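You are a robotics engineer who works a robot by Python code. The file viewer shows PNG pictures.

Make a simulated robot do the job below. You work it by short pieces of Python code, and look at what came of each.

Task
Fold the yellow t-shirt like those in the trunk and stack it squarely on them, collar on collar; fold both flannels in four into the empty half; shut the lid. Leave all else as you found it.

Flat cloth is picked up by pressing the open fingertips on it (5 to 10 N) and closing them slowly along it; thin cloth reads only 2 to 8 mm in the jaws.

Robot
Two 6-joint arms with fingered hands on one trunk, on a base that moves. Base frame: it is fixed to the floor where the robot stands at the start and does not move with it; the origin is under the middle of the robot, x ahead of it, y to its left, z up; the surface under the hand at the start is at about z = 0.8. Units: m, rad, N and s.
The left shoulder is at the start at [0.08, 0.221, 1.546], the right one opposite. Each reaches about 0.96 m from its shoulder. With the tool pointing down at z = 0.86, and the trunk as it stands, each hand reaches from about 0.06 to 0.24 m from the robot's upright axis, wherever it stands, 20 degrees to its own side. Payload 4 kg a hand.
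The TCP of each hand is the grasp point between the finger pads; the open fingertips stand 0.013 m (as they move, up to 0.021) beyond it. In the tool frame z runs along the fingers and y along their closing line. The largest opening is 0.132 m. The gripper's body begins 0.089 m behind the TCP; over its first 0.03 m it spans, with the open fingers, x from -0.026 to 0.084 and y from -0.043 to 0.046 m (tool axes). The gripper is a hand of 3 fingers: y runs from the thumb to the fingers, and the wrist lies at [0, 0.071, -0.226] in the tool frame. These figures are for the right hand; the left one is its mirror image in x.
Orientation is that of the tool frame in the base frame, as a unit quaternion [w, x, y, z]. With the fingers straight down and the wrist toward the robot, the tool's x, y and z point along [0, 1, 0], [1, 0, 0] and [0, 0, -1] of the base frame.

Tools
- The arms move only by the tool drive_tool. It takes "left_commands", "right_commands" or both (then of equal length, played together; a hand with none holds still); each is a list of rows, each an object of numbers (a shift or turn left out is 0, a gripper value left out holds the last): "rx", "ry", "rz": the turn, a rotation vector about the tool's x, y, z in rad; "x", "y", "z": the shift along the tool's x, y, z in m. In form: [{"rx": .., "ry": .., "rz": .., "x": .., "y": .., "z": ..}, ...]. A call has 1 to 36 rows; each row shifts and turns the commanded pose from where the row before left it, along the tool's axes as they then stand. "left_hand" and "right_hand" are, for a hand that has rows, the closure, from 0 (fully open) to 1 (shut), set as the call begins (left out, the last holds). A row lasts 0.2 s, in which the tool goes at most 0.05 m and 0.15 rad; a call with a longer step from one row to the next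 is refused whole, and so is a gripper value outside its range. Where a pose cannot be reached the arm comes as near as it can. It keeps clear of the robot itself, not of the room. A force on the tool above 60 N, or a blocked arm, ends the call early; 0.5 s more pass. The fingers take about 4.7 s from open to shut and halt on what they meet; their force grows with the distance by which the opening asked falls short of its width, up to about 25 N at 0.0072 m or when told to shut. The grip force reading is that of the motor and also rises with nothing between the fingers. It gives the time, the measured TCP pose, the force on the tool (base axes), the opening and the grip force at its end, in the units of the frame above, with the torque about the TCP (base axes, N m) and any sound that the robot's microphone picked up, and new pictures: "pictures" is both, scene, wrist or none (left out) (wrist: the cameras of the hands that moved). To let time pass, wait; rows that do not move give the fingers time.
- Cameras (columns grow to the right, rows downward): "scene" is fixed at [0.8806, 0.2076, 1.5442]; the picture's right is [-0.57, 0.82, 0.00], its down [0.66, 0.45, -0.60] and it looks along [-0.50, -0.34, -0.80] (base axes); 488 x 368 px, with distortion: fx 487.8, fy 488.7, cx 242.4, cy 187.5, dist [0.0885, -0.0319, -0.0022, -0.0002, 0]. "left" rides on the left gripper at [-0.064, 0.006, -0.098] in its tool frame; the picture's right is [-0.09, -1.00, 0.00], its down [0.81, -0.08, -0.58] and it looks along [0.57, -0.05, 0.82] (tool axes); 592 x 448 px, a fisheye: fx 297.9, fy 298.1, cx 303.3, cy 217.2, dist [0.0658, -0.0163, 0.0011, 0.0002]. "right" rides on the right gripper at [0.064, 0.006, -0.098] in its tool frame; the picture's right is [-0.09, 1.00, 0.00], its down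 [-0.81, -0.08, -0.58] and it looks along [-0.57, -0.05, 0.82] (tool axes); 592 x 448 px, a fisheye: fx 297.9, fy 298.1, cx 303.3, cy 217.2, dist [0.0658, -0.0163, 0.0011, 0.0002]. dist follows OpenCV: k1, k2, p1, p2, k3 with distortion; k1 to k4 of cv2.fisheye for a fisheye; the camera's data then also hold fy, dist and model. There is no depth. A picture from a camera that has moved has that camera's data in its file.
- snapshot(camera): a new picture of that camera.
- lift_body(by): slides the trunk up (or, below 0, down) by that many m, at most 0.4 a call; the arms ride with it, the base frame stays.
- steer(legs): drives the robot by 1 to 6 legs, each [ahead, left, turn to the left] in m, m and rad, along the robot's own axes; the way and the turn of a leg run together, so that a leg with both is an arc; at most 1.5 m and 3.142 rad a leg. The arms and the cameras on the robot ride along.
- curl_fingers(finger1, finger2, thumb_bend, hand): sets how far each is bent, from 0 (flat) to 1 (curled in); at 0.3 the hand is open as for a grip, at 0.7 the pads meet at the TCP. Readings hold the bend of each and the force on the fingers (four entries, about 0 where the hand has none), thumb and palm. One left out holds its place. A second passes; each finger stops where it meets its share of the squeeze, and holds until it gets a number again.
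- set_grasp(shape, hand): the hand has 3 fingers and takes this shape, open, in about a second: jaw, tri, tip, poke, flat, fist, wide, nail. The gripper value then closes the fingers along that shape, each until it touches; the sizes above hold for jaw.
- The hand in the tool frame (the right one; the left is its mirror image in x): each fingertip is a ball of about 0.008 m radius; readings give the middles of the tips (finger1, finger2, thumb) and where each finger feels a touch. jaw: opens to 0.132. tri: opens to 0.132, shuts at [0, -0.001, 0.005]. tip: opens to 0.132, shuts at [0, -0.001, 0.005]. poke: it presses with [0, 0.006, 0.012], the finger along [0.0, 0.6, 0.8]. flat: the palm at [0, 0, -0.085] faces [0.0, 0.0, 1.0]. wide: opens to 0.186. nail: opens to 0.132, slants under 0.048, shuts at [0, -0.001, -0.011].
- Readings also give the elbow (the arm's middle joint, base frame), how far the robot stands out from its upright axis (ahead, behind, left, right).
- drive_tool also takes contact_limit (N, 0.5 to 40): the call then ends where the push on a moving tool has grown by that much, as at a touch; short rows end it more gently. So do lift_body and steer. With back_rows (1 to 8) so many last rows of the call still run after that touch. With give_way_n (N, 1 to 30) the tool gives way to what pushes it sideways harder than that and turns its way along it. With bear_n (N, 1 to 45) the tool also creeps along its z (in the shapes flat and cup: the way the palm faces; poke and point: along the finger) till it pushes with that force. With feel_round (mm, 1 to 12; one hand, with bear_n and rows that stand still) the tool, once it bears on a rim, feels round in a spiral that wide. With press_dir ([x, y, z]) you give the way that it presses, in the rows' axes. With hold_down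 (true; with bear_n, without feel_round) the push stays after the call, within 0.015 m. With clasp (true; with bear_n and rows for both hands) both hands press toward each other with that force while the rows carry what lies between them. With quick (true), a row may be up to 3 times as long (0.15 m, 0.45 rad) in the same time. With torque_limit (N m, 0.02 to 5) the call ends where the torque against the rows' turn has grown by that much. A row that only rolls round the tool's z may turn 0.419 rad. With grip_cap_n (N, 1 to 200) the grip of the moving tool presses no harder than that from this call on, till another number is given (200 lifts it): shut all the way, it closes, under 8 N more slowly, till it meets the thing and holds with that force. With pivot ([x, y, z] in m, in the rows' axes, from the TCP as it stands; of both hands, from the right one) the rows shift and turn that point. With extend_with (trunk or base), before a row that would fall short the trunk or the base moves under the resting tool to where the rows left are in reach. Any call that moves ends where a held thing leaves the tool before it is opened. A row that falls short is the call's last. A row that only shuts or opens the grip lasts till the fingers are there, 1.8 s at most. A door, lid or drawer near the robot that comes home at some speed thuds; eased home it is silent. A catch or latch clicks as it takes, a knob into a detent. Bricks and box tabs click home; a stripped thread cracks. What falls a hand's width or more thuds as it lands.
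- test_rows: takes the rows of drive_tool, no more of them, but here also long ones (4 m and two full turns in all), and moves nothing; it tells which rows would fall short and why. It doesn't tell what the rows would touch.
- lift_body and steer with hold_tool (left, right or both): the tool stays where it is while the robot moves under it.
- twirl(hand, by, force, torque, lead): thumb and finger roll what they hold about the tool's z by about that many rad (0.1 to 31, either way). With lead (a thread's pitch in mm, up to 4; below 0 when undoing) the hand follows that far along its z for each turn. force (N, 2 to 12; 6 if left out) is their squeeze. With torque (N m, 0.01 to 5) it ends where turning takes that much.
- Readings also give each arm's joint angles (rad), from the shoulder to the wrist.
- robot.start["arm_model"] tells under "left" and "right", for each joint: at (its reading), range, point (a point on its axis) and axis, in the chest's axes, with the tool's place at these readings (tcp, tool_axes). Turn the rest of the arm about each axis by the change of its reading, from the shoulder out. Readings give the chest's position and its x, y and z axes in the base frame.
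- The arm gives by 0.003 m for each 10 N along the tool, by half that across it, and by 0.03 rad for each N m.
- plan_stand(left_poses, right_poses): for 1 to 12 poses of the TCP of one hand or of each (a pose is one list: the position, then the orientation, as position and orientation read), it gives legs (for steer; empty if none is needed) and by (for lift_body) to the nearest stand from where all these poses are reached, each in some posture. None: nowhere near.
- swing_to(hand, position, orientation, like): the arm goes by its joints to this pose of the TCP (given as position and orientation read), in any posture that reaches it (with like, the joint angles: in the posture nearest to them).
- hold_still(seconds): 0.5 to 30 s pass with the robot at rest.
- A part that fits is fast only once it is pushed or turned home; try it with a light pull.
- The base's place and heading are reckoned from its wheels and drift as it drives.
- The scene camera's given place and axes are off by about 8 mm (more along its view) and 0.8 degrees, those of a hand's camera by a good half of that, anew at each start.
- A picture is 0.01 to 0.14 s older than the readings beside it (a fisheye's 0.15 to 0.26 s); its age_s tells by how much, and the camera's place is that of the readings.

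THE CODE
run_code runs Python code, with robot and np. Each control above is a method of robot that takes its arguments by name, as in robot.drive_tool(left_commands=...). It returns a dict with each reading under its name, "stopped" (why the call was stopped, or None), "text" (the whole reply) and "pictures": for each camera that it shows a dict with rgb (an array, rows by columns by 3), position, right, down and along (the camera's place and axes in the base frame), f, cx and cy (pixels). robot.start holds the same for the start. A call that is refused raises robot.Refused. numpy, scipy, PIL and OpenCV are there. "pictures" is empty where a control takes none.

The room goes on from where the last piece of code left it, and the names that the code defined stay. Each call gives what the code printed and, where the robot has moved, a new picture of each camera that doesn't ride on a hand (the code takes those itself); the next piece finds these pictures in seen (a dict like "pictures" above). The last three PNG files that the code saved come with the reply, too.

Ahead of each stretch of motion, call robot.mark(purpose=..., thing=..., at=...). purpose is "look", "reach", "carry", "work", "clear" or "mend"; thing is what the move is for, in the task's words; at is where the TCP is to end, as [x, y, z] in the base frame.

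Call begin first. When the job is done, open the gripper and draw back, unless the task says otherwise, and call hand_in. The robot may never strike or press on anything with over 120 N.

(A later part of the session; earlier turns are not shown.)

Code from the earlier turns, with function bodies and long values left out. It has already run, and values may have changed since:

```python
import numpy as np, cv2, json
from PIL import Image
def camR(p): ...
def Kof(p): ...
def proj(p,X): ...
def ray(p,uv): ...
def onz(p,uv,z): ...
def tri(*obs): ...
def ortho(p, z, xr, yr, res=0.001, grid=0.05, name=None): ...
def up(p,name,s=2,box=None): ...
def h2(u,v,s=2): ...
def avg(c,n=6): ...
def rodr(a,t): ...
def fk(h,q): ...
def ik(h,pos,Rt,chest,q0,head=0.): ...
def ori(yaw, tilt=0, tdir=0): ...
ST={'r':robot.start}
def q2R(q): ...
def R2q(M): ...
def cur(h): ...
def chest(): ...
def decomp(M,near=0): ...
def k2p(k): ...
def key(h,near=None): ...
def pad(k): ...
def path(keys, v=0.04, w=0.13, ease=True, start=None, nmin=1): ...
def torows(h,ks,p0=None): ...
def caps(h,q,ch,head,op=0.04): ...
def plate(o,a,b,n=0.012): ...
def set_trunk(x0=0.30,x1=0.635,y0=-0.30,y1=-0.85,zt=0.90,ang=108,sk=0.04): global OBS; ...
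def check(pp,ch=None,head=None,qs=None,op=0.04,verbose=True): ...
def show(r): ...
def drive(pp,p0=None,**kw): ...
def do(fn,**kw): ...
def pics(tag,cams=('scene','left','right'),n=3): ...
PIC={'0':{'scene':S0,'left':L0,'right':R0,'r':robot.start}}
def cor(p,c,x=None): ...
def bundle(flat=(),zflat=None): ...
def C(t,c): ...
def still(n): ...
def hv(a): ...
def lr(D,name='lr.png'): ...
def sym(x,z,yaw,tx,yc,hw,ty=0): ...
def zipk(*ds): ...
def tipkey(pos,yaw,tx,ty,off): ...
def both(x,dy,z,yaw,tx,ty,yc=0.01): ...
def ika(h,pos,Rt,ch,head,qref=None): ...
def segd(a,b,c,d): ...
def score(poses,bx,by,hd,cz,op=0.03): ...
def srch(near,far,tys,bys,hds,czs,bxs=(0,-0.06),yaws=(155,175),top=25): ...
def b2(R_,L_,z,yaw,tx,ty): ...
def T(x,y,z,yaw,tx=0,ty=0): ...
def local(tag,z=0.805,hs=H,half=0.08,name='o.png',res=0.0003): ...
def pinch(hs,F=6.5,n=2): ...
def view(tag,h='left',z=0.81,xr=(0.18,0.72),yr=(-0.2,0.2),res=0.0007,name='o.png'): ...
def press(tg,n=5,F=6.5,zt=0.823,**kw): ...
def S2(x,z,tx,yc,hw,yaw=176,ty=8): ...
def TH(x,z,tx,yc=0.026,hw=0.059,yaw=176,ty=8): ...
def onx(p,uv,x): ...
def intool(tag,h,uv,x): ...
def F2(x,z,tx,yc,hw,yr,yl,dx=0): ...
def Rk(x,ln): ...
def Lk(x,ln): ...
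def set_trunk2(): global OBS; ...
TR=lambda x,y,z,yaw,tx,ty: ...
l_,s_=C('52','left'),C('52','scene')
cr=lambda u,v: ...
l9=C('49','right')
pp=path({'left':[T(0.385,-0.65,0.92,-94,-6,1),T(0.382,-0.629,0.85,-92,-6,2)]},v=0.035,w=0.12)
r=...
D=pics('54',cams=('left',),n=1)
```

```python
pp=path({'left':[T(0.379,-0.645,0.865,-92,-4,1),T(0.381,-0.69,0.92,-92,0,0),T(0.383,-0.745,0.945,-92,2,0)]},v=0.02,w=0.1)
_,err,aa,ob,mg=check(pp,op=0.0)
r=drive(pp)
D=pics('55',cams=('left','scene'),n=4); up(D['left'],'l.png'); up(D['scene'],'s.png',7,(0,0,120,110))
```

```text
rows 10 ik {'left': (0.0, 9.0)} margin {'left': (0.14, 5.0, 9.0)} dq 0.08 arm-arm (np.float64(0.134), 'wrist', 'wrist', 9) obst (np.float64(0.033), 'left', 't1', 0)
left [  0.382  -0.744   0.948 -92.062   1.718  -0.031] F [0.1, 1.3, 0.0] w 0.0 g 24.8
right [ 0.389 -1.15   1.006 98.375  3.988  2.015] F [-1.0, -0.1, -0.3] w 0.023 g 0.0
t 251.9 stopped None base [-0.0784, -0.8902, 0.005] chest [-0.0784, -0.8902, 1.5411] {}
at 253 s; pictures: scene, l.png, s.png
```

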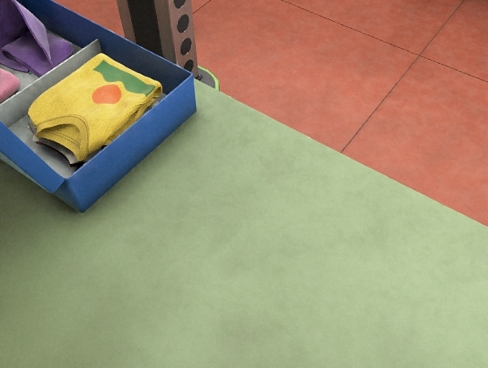

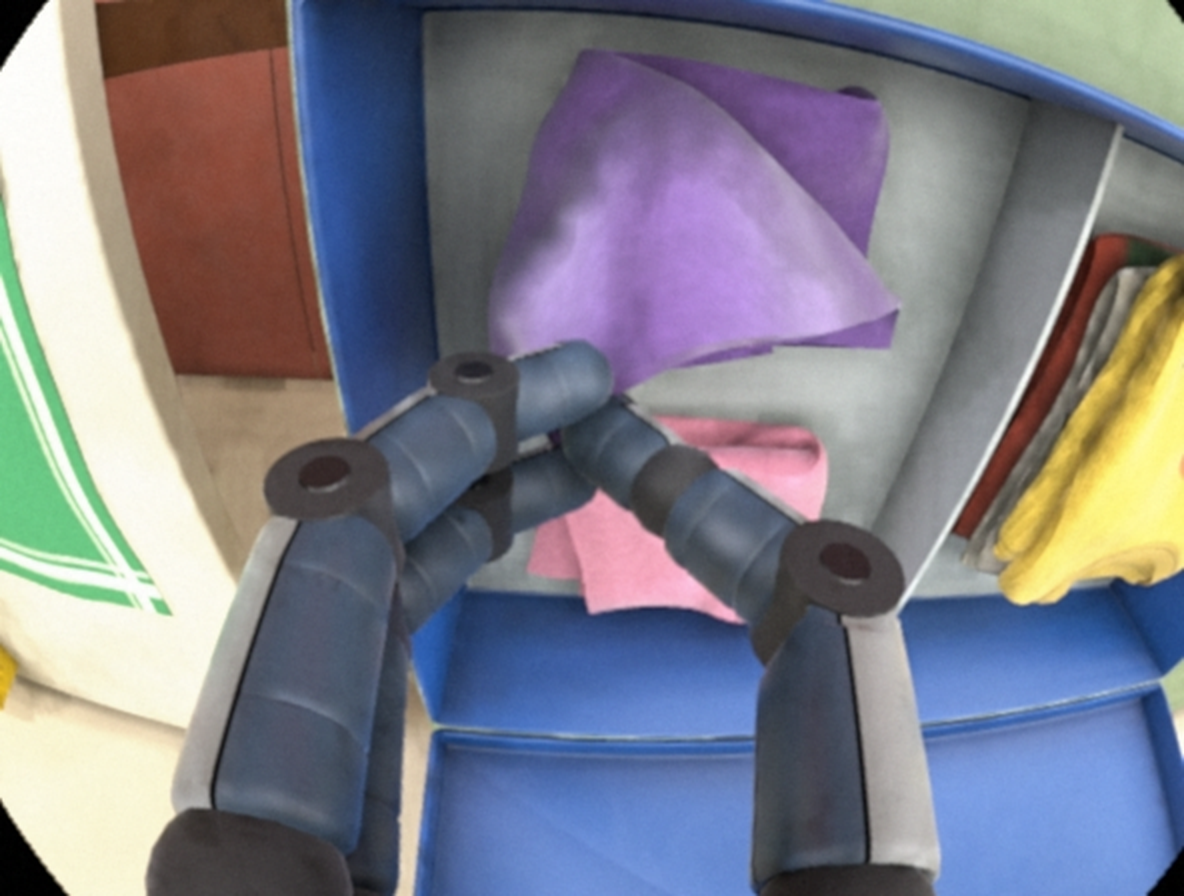

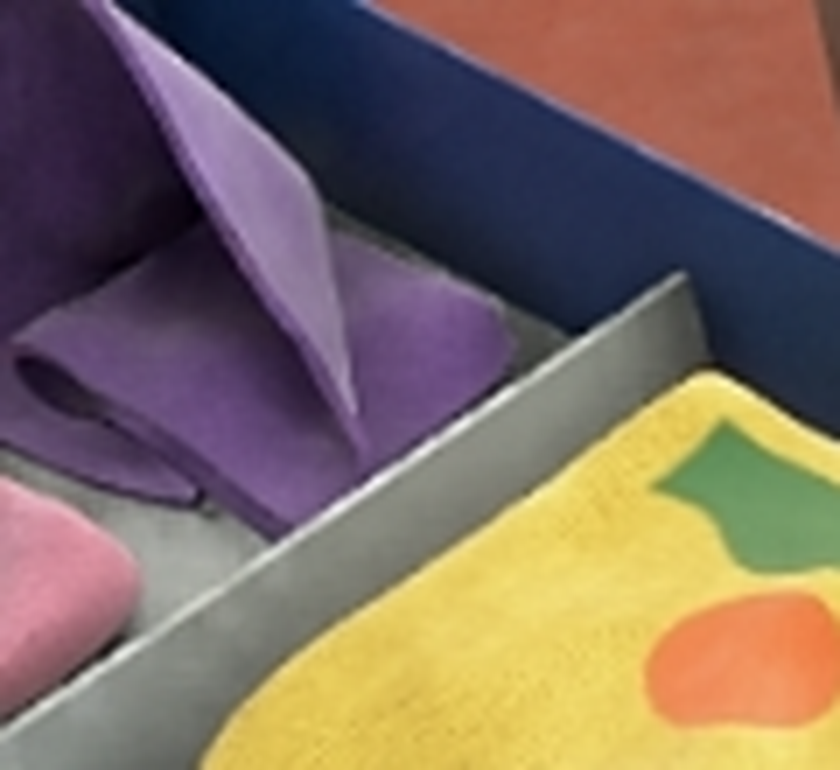

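```python
l_,s_=C('55','left'),C('55','scene'); h7=lambda u,v:h2(u,v,7)
print('flare',tri((l_,h2(900,305)),(s_,h7(362,470))),tri((l_,h2(900,305)),(s_,h7(355,415))),tri((l_,h2(900,305)),(s_,h7(310,180))))
print('farcorner',tri((l_,h2(893,348)),(s_,h7(290,540))))
print('near flat',tri((l_,h2(880,103)),(s_,h7(503,310))))
print('low corner',tri((l_,h2(773,352)),(s_,h7(198,497))))
print('loop',onz(s_,[h7(15,355)],0.825))
for z in (0.95,0.92,0.89,0.86,0.83):
    X=onz(l_,[h2(900,305)],z); print(z,X,proj(s_,X)*7+3)
im=Image.fromarray(PIC['55']['left']['rgb']).crop((235,10,475,230)).resize((1080,990),Image.BICUBIC); im.save('l.png')
```

```text
flare (array([ 0.396, -0.613,  0.828]), [0.0002, 0.0002]) (array([ 0.39 , -0.62 ,  0.841]), [0.002, 0.002]) (array([ 0.363, -0.65 ,  0.896]), [0.0073, 0.0073])
farcorner (array([ 0.424, -0.609,  0.823]), [0.0051, 0.0051])
near flat (array([ 0.314, -0.64 ,  0.825]), [0.0033, 0.0033])
low corner (array([ 0.428, -0.66 ,  0.817]), [0.0026, 0.0026])
loop [[ 0.417 -0.746  0.825]]
0.95 [[ 0.347 -0.686  0.95 ]] [[174.982 -45.676]]
0.92 [[ 0.359 -0.668  0.92 ]] [[223.182  87.367]]
0.89 [[ 0.372 -0.65   0.89 ]] [[269.898 216.595]]
0.86 [[ 0.384 -0.632  0.86 ]] [[315.18  342.185]]
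0.83 [[ 0.396 -0.614  0.83 ]] [[359.086 464.318]]
at 253 s; pictures: l.png
```

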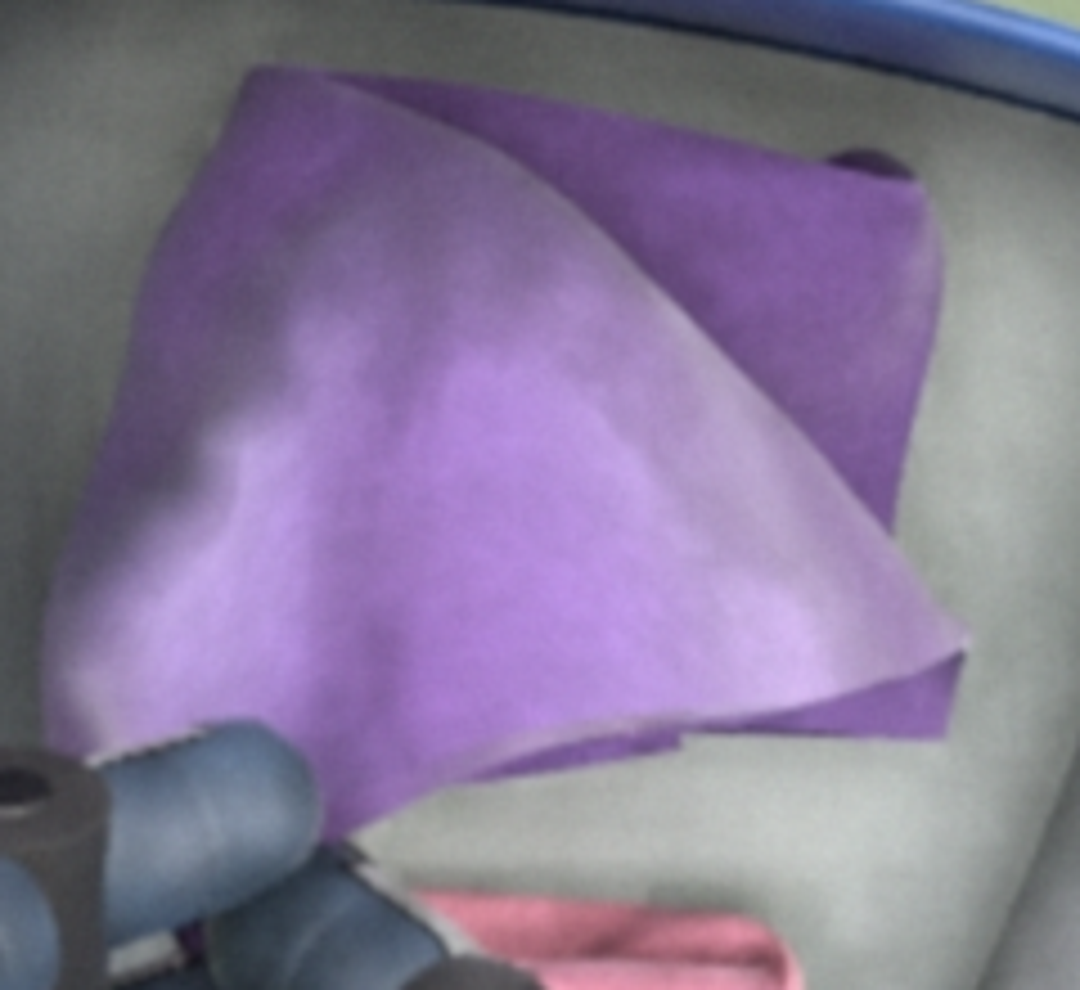

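```python
pp=path({'left':[T(0.381,-0.715,0.93,-92,0,0),T(0.381,-0.68,0.905,-92,0,0)]},v=0.02,w=0.1)
r=drive(pp)
D=pics('56',cams=('left','scene'),n=8)
def gam(a,g=1.5): return (np.clip(a.astype(float)/255*g,0,1)**0.7*255).astype(np.uint8)
Image.fromarray(gam(D['left']['rgb'][0:250,150:450],1.2)).resize((1200,1000),Image.BICUBIC).save('l.png')
Image.fromarray(gam(D['scene']['rgb'][0:100,0:100])).resize((1000,1000),Image.BICUBIC).save('s.png')
```

```text
left [  0.381  -0.679   0.91  -92.062   0.002   0.115] F [0.5, 0.5, 0.4] w 0.0 g 25.2
right [ 0.389 -1.15   1.006 98.375  3.988  2.015] F [-1.0, 0.1, -0.4] w 0.023 g 0.0
t 254.6 stopped None base [-0.0784, -0.8902, 0.005] chest [-0.0785, -0.8897, 1.5411] {}
at 255 s; pictures: scene, l.png, s.png
```

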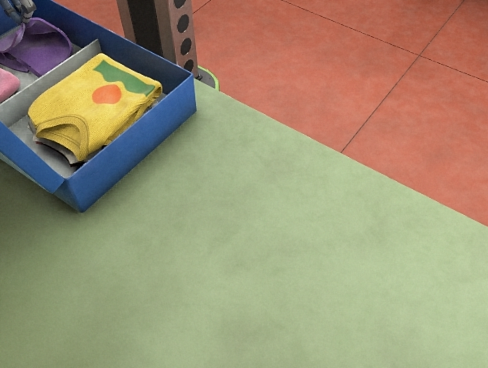

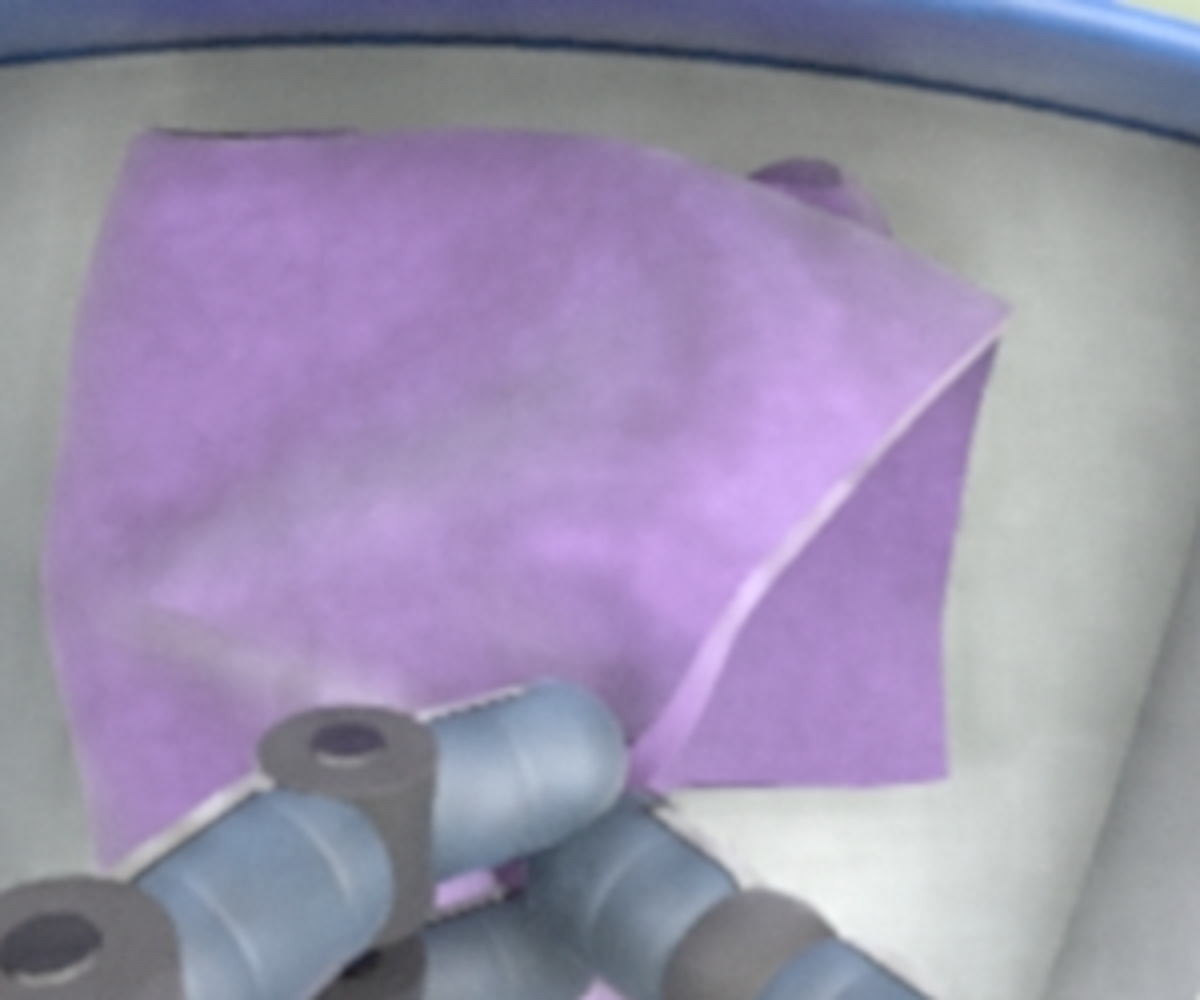

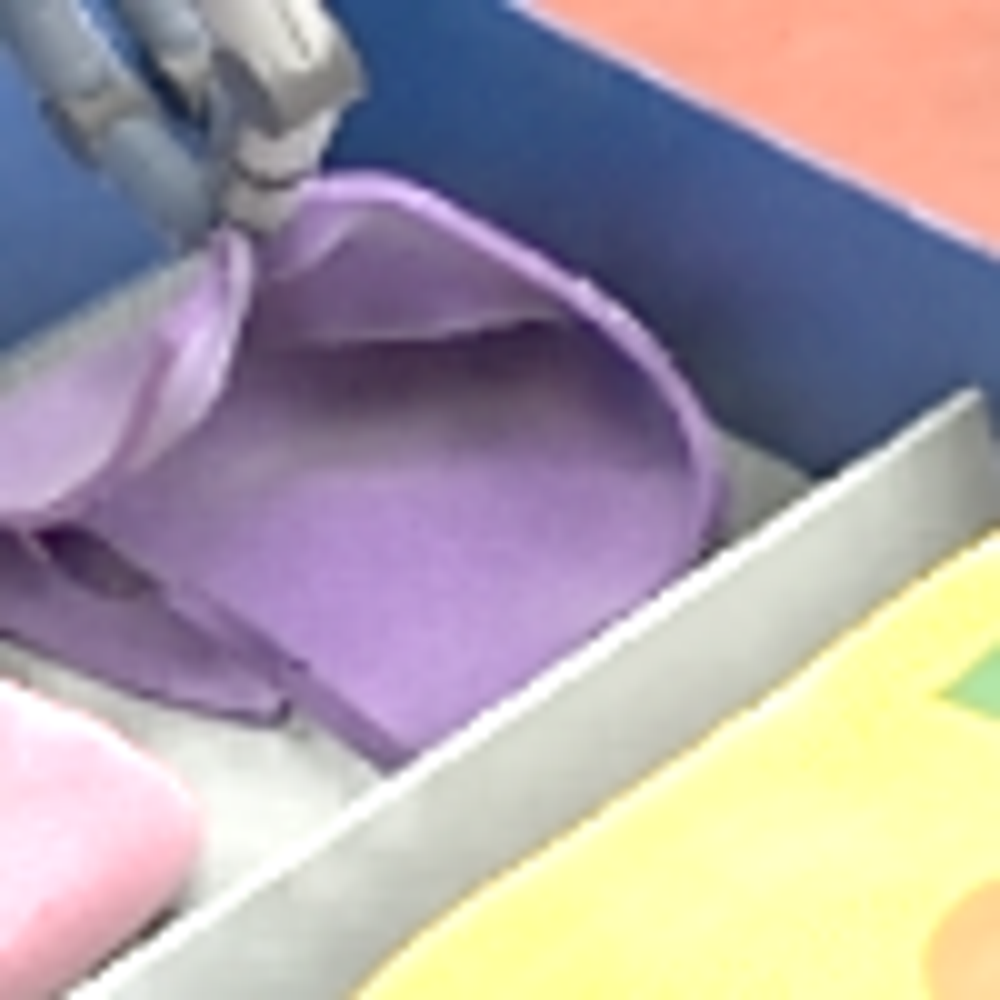

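```python
pp=path({'left':[T(0.38,-0.652,0.87,-92,-3,0),T(0.379,-0.642,0.835,-92,-5,1)]},v=0.018,w=0.1)
r=drive(pp)
r=do('drive_tool',left_commands=still(1),left_hand=0.86)
pp=path({'left':[T(0.382,-0.648,0.865,-92,-3,0),T(0.40,-0.69,0.885,-92,0,0),T(0.415,-0.725,0.878,-92,0,-4)]},v=0.03,w=0.1)
r=drive(pp)
D=pics('57',cams=('left','scene'),n=5)
up(D['left'],'l.png')
Image.fromarray(gam(D['scene']['rgb'][0:100,0:100])).resize((800,800),Image.BICUBIC).save('s.png')
_=ortho(C('57','left'),0.825,(0.28,0.66),(-0.84,-0.54),res=0.0005,name='o.png')
```

```text
left [  0.38   -0.644   0.84  -91.72   -4.803   0.76 ] F [0.2, 0.9, 0.7] w 0.0 g 25.0
right [ 0.389 -1.15   1.006 98.375  3.988  2.015] F [-0.9, 0.0, -0.4] w 0.023 g 0.0
t 256.3 stopped None base [-0.0784, -0.8902, 0.005] chest [-0.0783, -0.8897, 1.5411] {}
left [  0.379  -0.644   0.84  -91.72   -4.803   0.76 ] F [0.2, 1.2, 0.5] w 0.0194 g 0.1
right [ 0.389 -1.15   1.006 98.375  3.988  2.015] F [-1.0, 0.2, -0.3] w 0.023 g 0.1
t 257.3 stopped None base [-0.0784, -0.8902, 0.005] chest [-0.0784, -0.8897, 1.5411] {}
left [  0.415  -0.724   0.883 -91.95    0.167  -3.672] F [0.3, 0.7, 0.6] w 0.0196 g 0.0
right [ 0.389 -1.15   1.006 98.375  3.988  2.015] F [-1.0, 0.2, -0.4] w 0.023 g 0.1
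t 259.0 stopped None base [-0.0784, -0.8902, 0.005] chest [-0.0782, -0.8899, 1.5411] {}
at 259 s; pictures: scene, l.png, s.png, o.png
```

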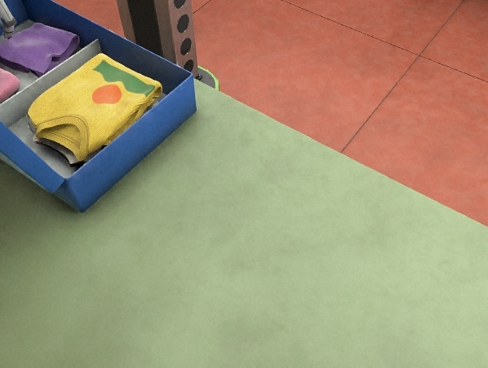

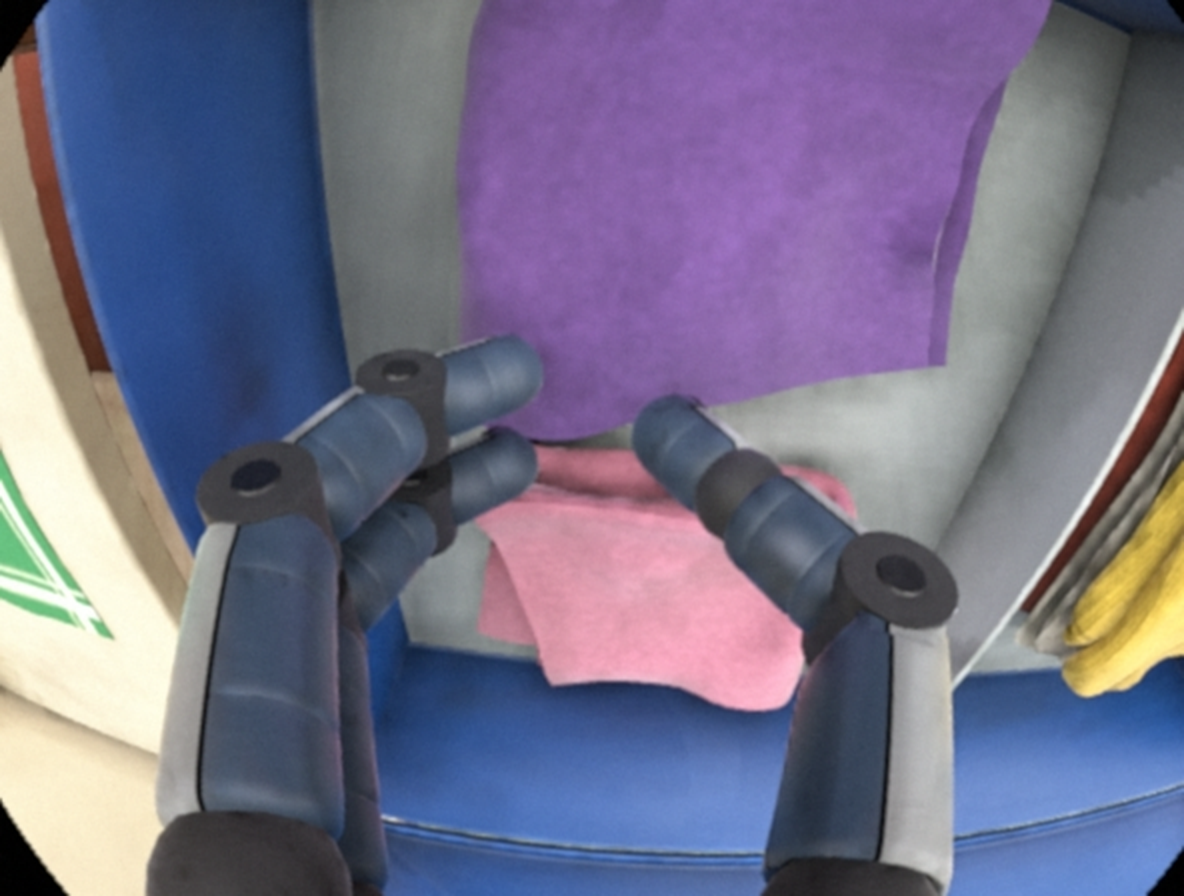

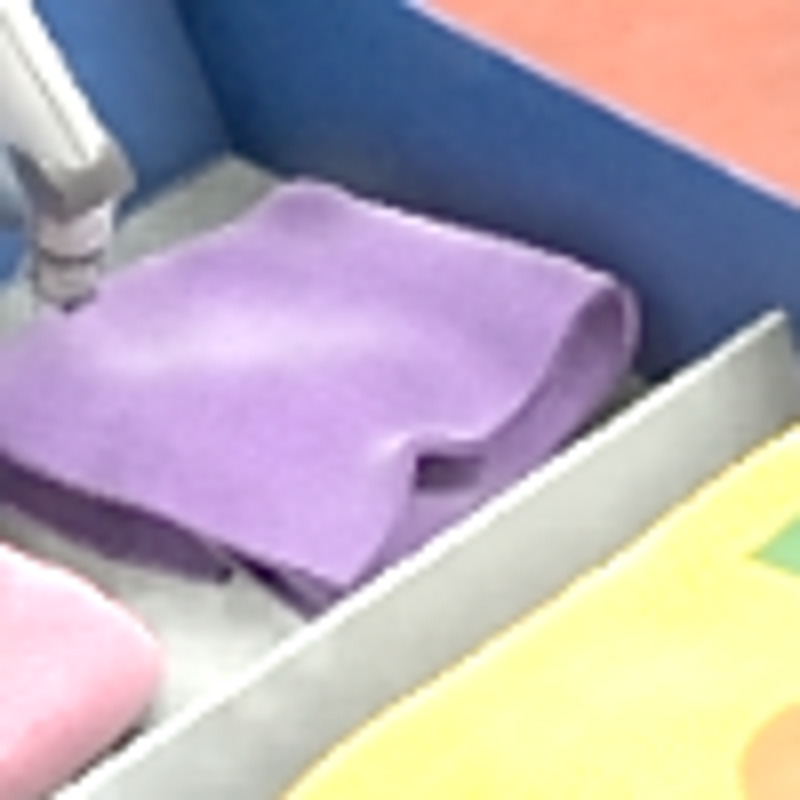

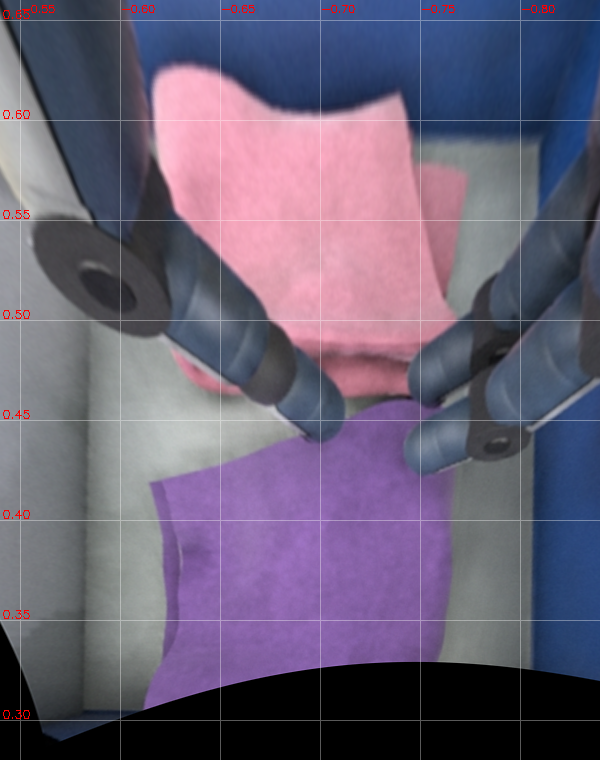

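```python
th=[0,-0.019,0.004]
TL=lambda x,y,z,yaw,tx,ty: tipkey([x,y,z],yaw,tx,ty,th)
pp=path({'left':[TL(0.408,-0.686,0.855,-92,0,-16),TL(0.406,-0.686,0.836,-92,0,-20),TL(0.406,-0.692,0.832,-92,0,-20),TL(0.406,-0.727,0.832,-92,0,-20)]},v=0.009,w=0.1)
_,err,aa,ob,mg=check(pp,op=0.015)
robot.mark(purpose='mend',thing='purple flannel',at=list(pp['left'][-1][:3]))
r=drive(pp)
D=pics('58',cams=('left','scene'),n=4)
a=np.array(Image.fromarray(gam(D['scene']['rgb'][0:100,0:100])).resize((600,600),Image.BICUBIC))
b=ortho(C('58','left'),0.825,(0.28,0.58),(-0.84,-0.54),res=0.0005)[:600,:600]
Image.fromarray(np.hstack([a,b])).save('o.png')
```

```text
rows 12 ik {'left': (0.0, 11.0)} margin {'left': (0.38, 5.0, 0.0)} dq 0.05 arm-arm (np.float64(0.199), 'wrist', 'wrist', 0) obst (np.float64(0.028), 'left', 'f1', 11)
left [  0.405  -0.744   0.843 -92.096  -0.369 -20.162] F [0.1, 1.4, 2.0] w 0.0184 g 0.1
right [ 0.389 -1.15   1.006 98.375  3.988  2.015] F [-1.2, -0.3, -0.2] w 0.023 g 0.0
t 261.9 stopped None base [-0.0784, -0.8902, 0.005] chest [-0.0784, -0.8898, 1.5411] {}
at 262 s; pictures: scene, o.png
```

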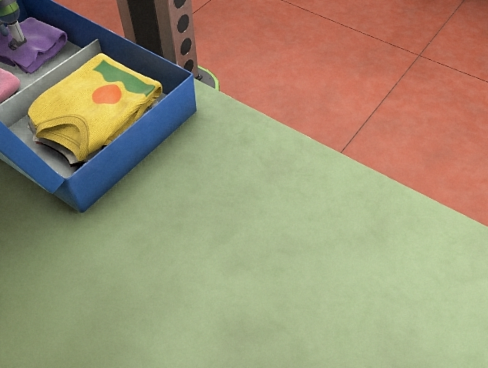

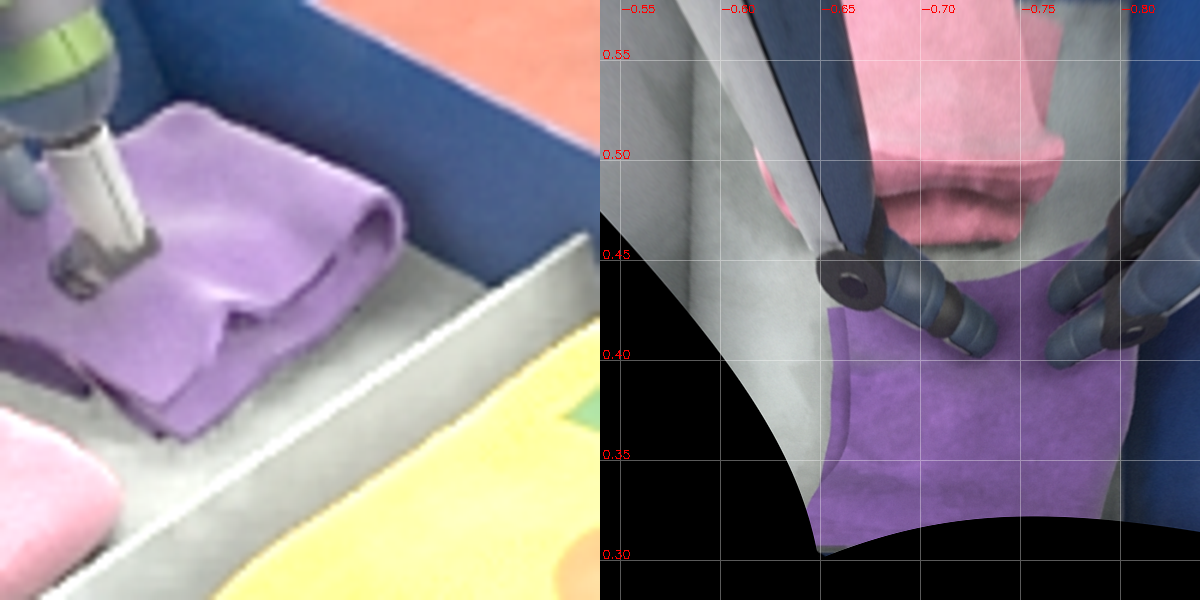

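```python
pp=path({'left':[T(0.406,-0.735,0.862,-92,0,-18),T(0.408,-0.69,0.868,-92,0,-13),T(0.408,-0.663,0.85,-92,0,-11)]},v=0.028,w=0.1)
_,err,aa,ob,mg=check(pp,op=0.02)
r=drive(pp,left_hand=0.79)
D=pics('59',cams=('left','scene'),n=4)
local('59',z=0.819,hs=['left'],name='a.png',half=0.09)
a=np.array(Image.fromarray(gam(D['scene']['rgb'][0:100,0:100])).resize((600,600),Image.BICUBIC)); b=np.array(Image.open('a.png').resize((600,600)))
Image.fromarray(np.hstack([a,b])).save('a.png')
```

```text
rows 5 ik {'left': (0.0, 4.0)} margin {'left': (0.47, 5.0, 1.0)} dq 0.05 arm-arm (np.float64(0.233), 'wrist', 'wrist', 0) obst (np.float64(0.029), 'left', 'f1', 0)
left [  0.408  -0.662   0.855 -92.188   0.132 -11.139] F [0.2, 0.9, 0.8] w 0.0281 g 0.0
right [ 0.389 -1.15   1.006 98.375  3.988  2.015] F [-1.2, -0.1, -0.2] w 0.023 g 0.1
t 263.3 stopped None base [-0.0784, -0.8902, 0.005] chest [-0.0782, -0.8894, 1.5411] {}
at 263 s; pictures: scene, a.png
```

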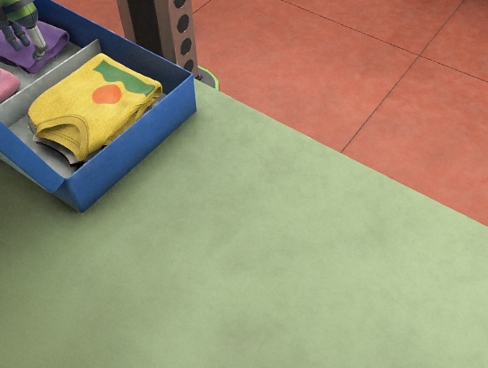

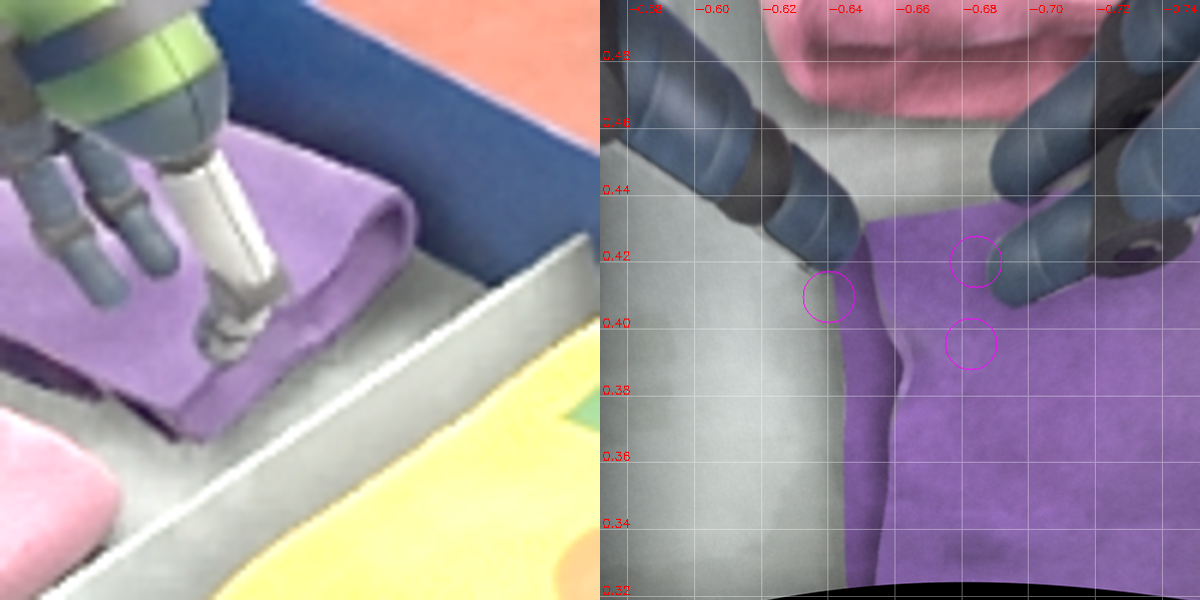

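```python
print(key('left',-92), key('right',98))
print(ST['r']['text'][:2500])
pics('z0',['scene','left'],3)
```

```text
<lambda> (x, y, z, yaw, tx, ty)
[  0.408  -0.662   0.855 -92.188   0.132 -11.139] [ 0.389 -1.15   1.006 98.375  3.988  2.015]
t: 263.3
left_position: [0.4084, -0.6618, 0.8547]
left_orientation: [0.097, 0.995, -0.019, 0.003]
left_contact_force: [0.2, 0.9, 0.8]
left_ft_torque: [-0.16, 0.01, 0.03]
left_grip_width: 0.0281
left_gripper_force: 0.0
left_shape: jaw
left_bend: [0.62, 0.62, 0.61]
left_finger forces: [0.0, 0.0, 0.0, 0.0, 0.0, 0.0]
left_fingertips: [[-0.0122, 0.0212, 0.0042], [0.0123, 0.0217, 0.005], [0.0001, -0.0227, 0.0041]]
left_joint angles: [-0.056, 0.093, 0.0, 1.353, -0.508, -1.457, -1.496]
left_elbow: [0.069, -0.672, 1.171]
right_position: [0.3888, -1.1499, 1.0056]
right_orientation: [0.036, -0.073, 0.997, 0.015]
right_contact_force: [-1.2, -0.1, -0.2]
right_ft_torque: [0.03, -0.21, 0.05]
right_grip_width: 0.023
right_gripper_force: 0.1
right_shape: jaw
right_bend: [0.63, 0.63, 0.63]
right_finger forces: [0.1, 0.0, 0.0, 0.0, 0.0, 0.0]
right_fingertips: [[0.0119, 0.02, 0.0054], [-0.012, 0.0206, 0.0055], [0.0003, -0.0208, 0.0042]]
right_joint angles: [-0.052, -0.04, 0.0, 1.92, -0.672, -1.702, -1.78]
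right_elbow: [0.023, -1.108, 1.165]
left joints allow a turn about the tool's z of: [1.222, -1.396]
trunk travel left (down, up): [-0.794, 0.046]
robot x, y, heading: [-0.0784, -0.8902, 0.005]
stands out: [0.53, 0.29, 0.3, 0.33]
chest position: [-0.0782, -0.8894, 1.5411]
chest axes: [[1.0, 0.0079, -0.002], [-0.0079, 1.0, -0.0001], [0.002, 0.0001, 1.0]]
at 263 s; pictures: none, as the robot has not moved
```

```python
up(C('z0','scene'),'s.png',2)
up(C('z0','left'),'l.png',2)
local('z0',0.815,['left'],0.14,'o.png',0.0004)
```

```text
at 263 s; pictures: s.png, l.png, o.png
```

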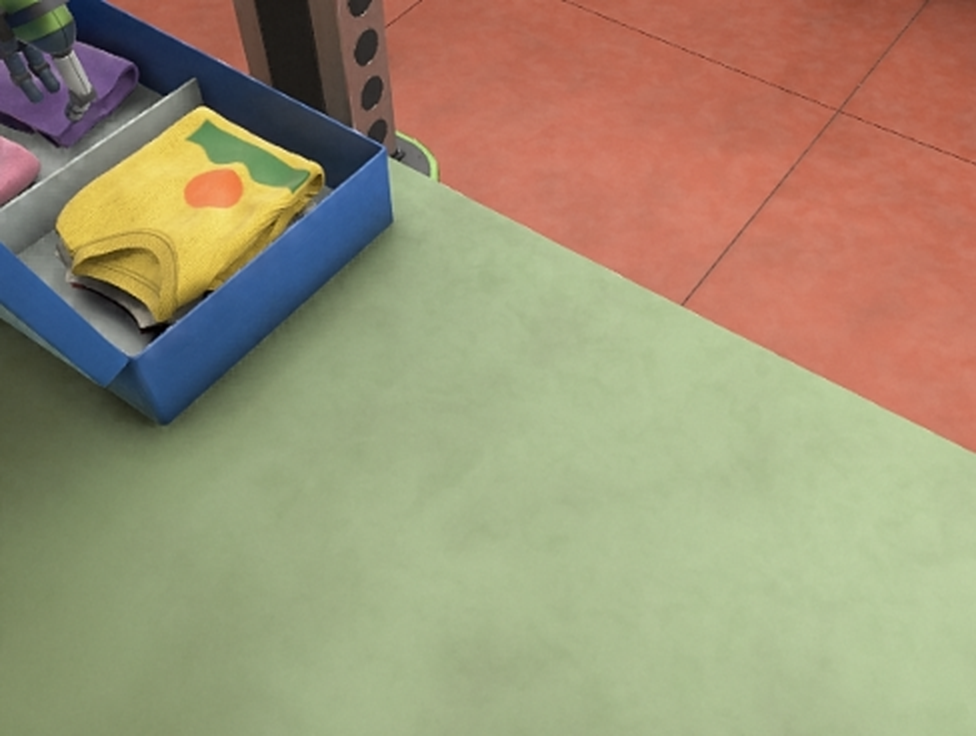

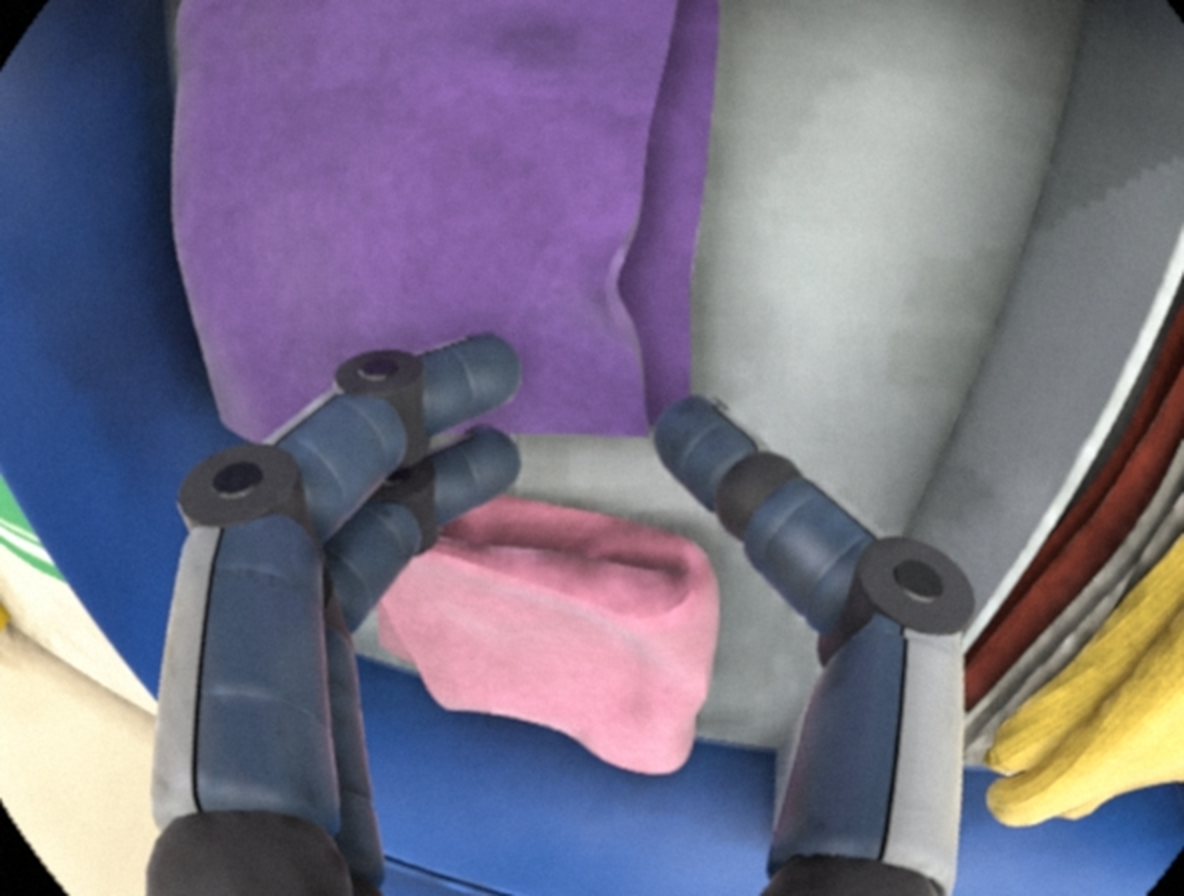

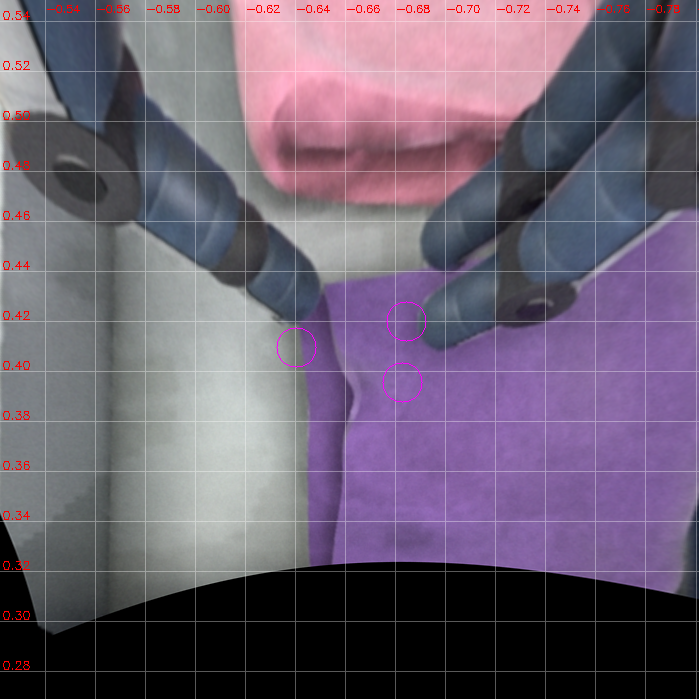

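```python
robot.mark(purpose='mend',thing='purple flannel',at=[0.406,-0.654,0.828])
r=press({'left':(0.406,-0.654,0.831)},n=4,F=6)
print(key('left',-92))
pics('z1',['scene','left'],3)
up(C('z1','left'),'l.png',2)
local('z1',0.813,['left'],0.1,'o.png',0.0003)
print(r['text'][:900])
```

```text
left [  0.406  -0.655   0.828 -92.303   0.008 -11.022] F [0.3, 0.8, 1.1] w 0.0281 g 0.0
right [ 0.389 -1.15   1.006 98.375  3.988  2.015] F [-1.0, -0.2, -0.2] w 0.023 g 0.1
t 265.3 stopped None base [-0.0784, -0.8902, 0.005] chest [-0.0784, -0.8896, 1.5411] {}
[  0.406  -0.655   0.828 -92.303   0.008 -11.022]
t: 265.3
left_position: [0.406, -0.6551, 0.8282]
left_orientation: [0.096, 0.995, -0.02, 0.002]
left_contact_force: [0.3, 0.8, 1.1]
left_mean force: [0.3, 0.68, 0.87]
left_ft_torque: [-0.15, 0.05, 0.01]
left_grip_width: 0.0281
left_gripper_force: 0.0
left_shape: jaw
left_bend: [0.62, 0.62, 0.61]
left_finger forces: [0.0, 0.0, 0.1, 0.0, 0.1, 0.0]
left_fingertips: [[-0.0122, 0.0212, 0.0042], [0.0123, 0.0217, 0.005], [0.0001, -0.0227, 0.0041]]
left_joint angles: [-0.04, 0.106, 0.0, 1.255, -0.517, -1.377, -1.466]
left_elbow: [0.075, -0.671, 1.172]
right_position: [0.3887, -1.15, 1.0056]
right_orientation: [0.036, -0.073, 0.997, 0.015]
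right_contact_force: [-1.0, -0.2, -0.2]
right_mean force: [-1.09, -0.25, -0.25]
right_ft_torque: [0.05, -0.19, 0.05]
right_grip_width: 0.023
right_gripper_force: 0.1
right_shape: jaw
right_bend: [0.63, 0.63, 0.63]
right_finger forces: [0.1, 0.0, 0.0, 0.0, 0.0,
at 265 s; pictures: scene, l.png, o.png
```

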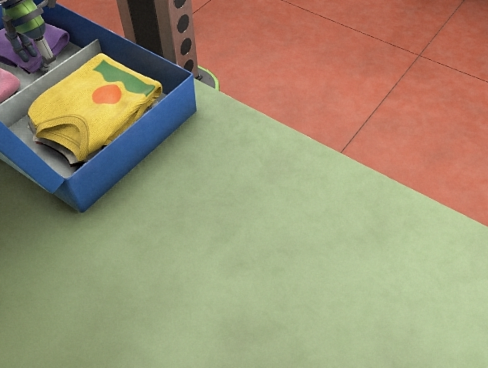

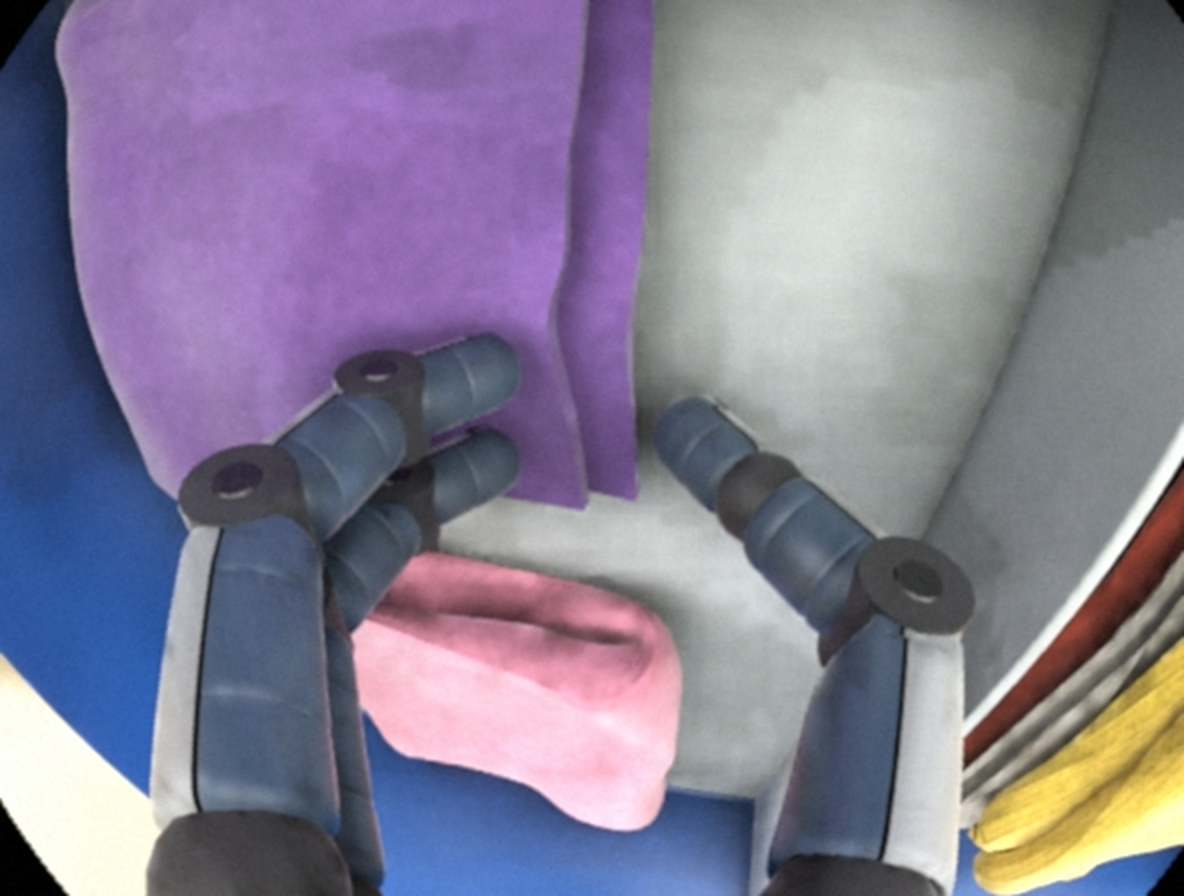

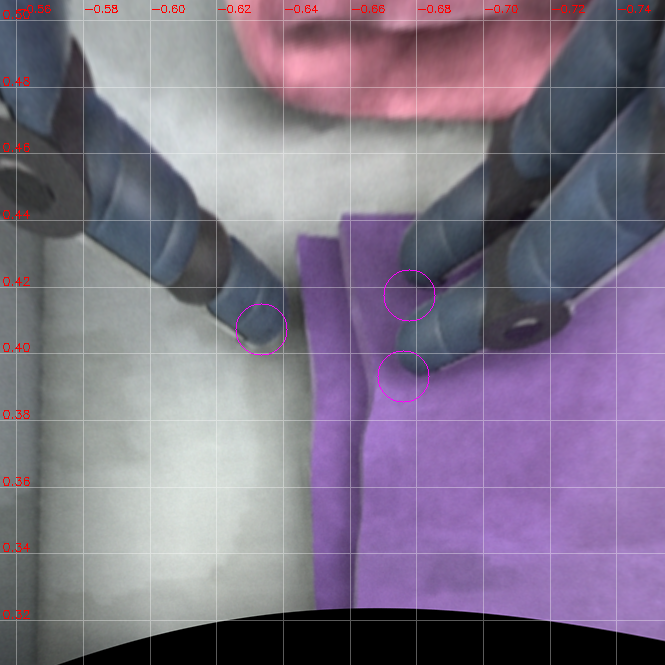

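```python
r=do('drive_tool',left_commands=still(4),bear_n=6)
if r['left_contact_force'][2]<4.5:
    r=do('drive_tool',left_commands=still(3),bear_n=6)
print(r['left_finger forces'])
r=pinch(['left'],6)
print(r['left_finger forces'])
pics('z2',['scene','left'],3)
up(C('z2','left'),'l.png',2)
up(C('z2','scene'),'s.png',5,(0,0,140,110))
```

```text
left [  0.406  -0.656   0.825 -92.188   0.134 -11.024] F [0.4, 1.4, 3.2] w 0.0286 g 0.2
right [ 0.389 -1.15   1.006 98.375  3.988  2.015] F [-1.1, -0.4, -0.2] w 0.023 g 0.1
t 266.6 stopped None base [-0.0784, -0.8902, 0.005] chest [-0.0785, -0.8896, 1.5411] {}
left [  0.406  -0.656   0.824 -92.188   0.134 -11.024] F [0.3, 1.6, 4.1] w 0.0286 g 0.0
right [ 0.389 -1.15   1.006 98.375  3.988  2.015] F [-1.1, -0.4, -0.3] w 0.023 g 0.1
t 267.4 stopped None base [-0.0784, -0.8902, 0.005] chest [-0.0787, -0.8896, 1.5411] {}
[0.0, 0.0, 0.0, 0.0, 0.0, 0.0]
left [  0.406  -0.656   0.825 -92.303   0.006 -11.136] F [0.2, -0.1, 6.6] w 0.0043 g 25.5
right [ 0.389 -1.15   1.006 98.375  3.988  2.015] F [-1.1, -0.2, -0.3] w 0.023 g 0.0
t 269.4 stopped None base [-0.0783, -0.8902, 0.005] chest [-0.0789, -0.8901, 1.5412] {}
[0.0, 0.0, 0.0, 0.1, 0.1, 0.0]
at 269 s; pictures: scene, l.png, s.png
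```

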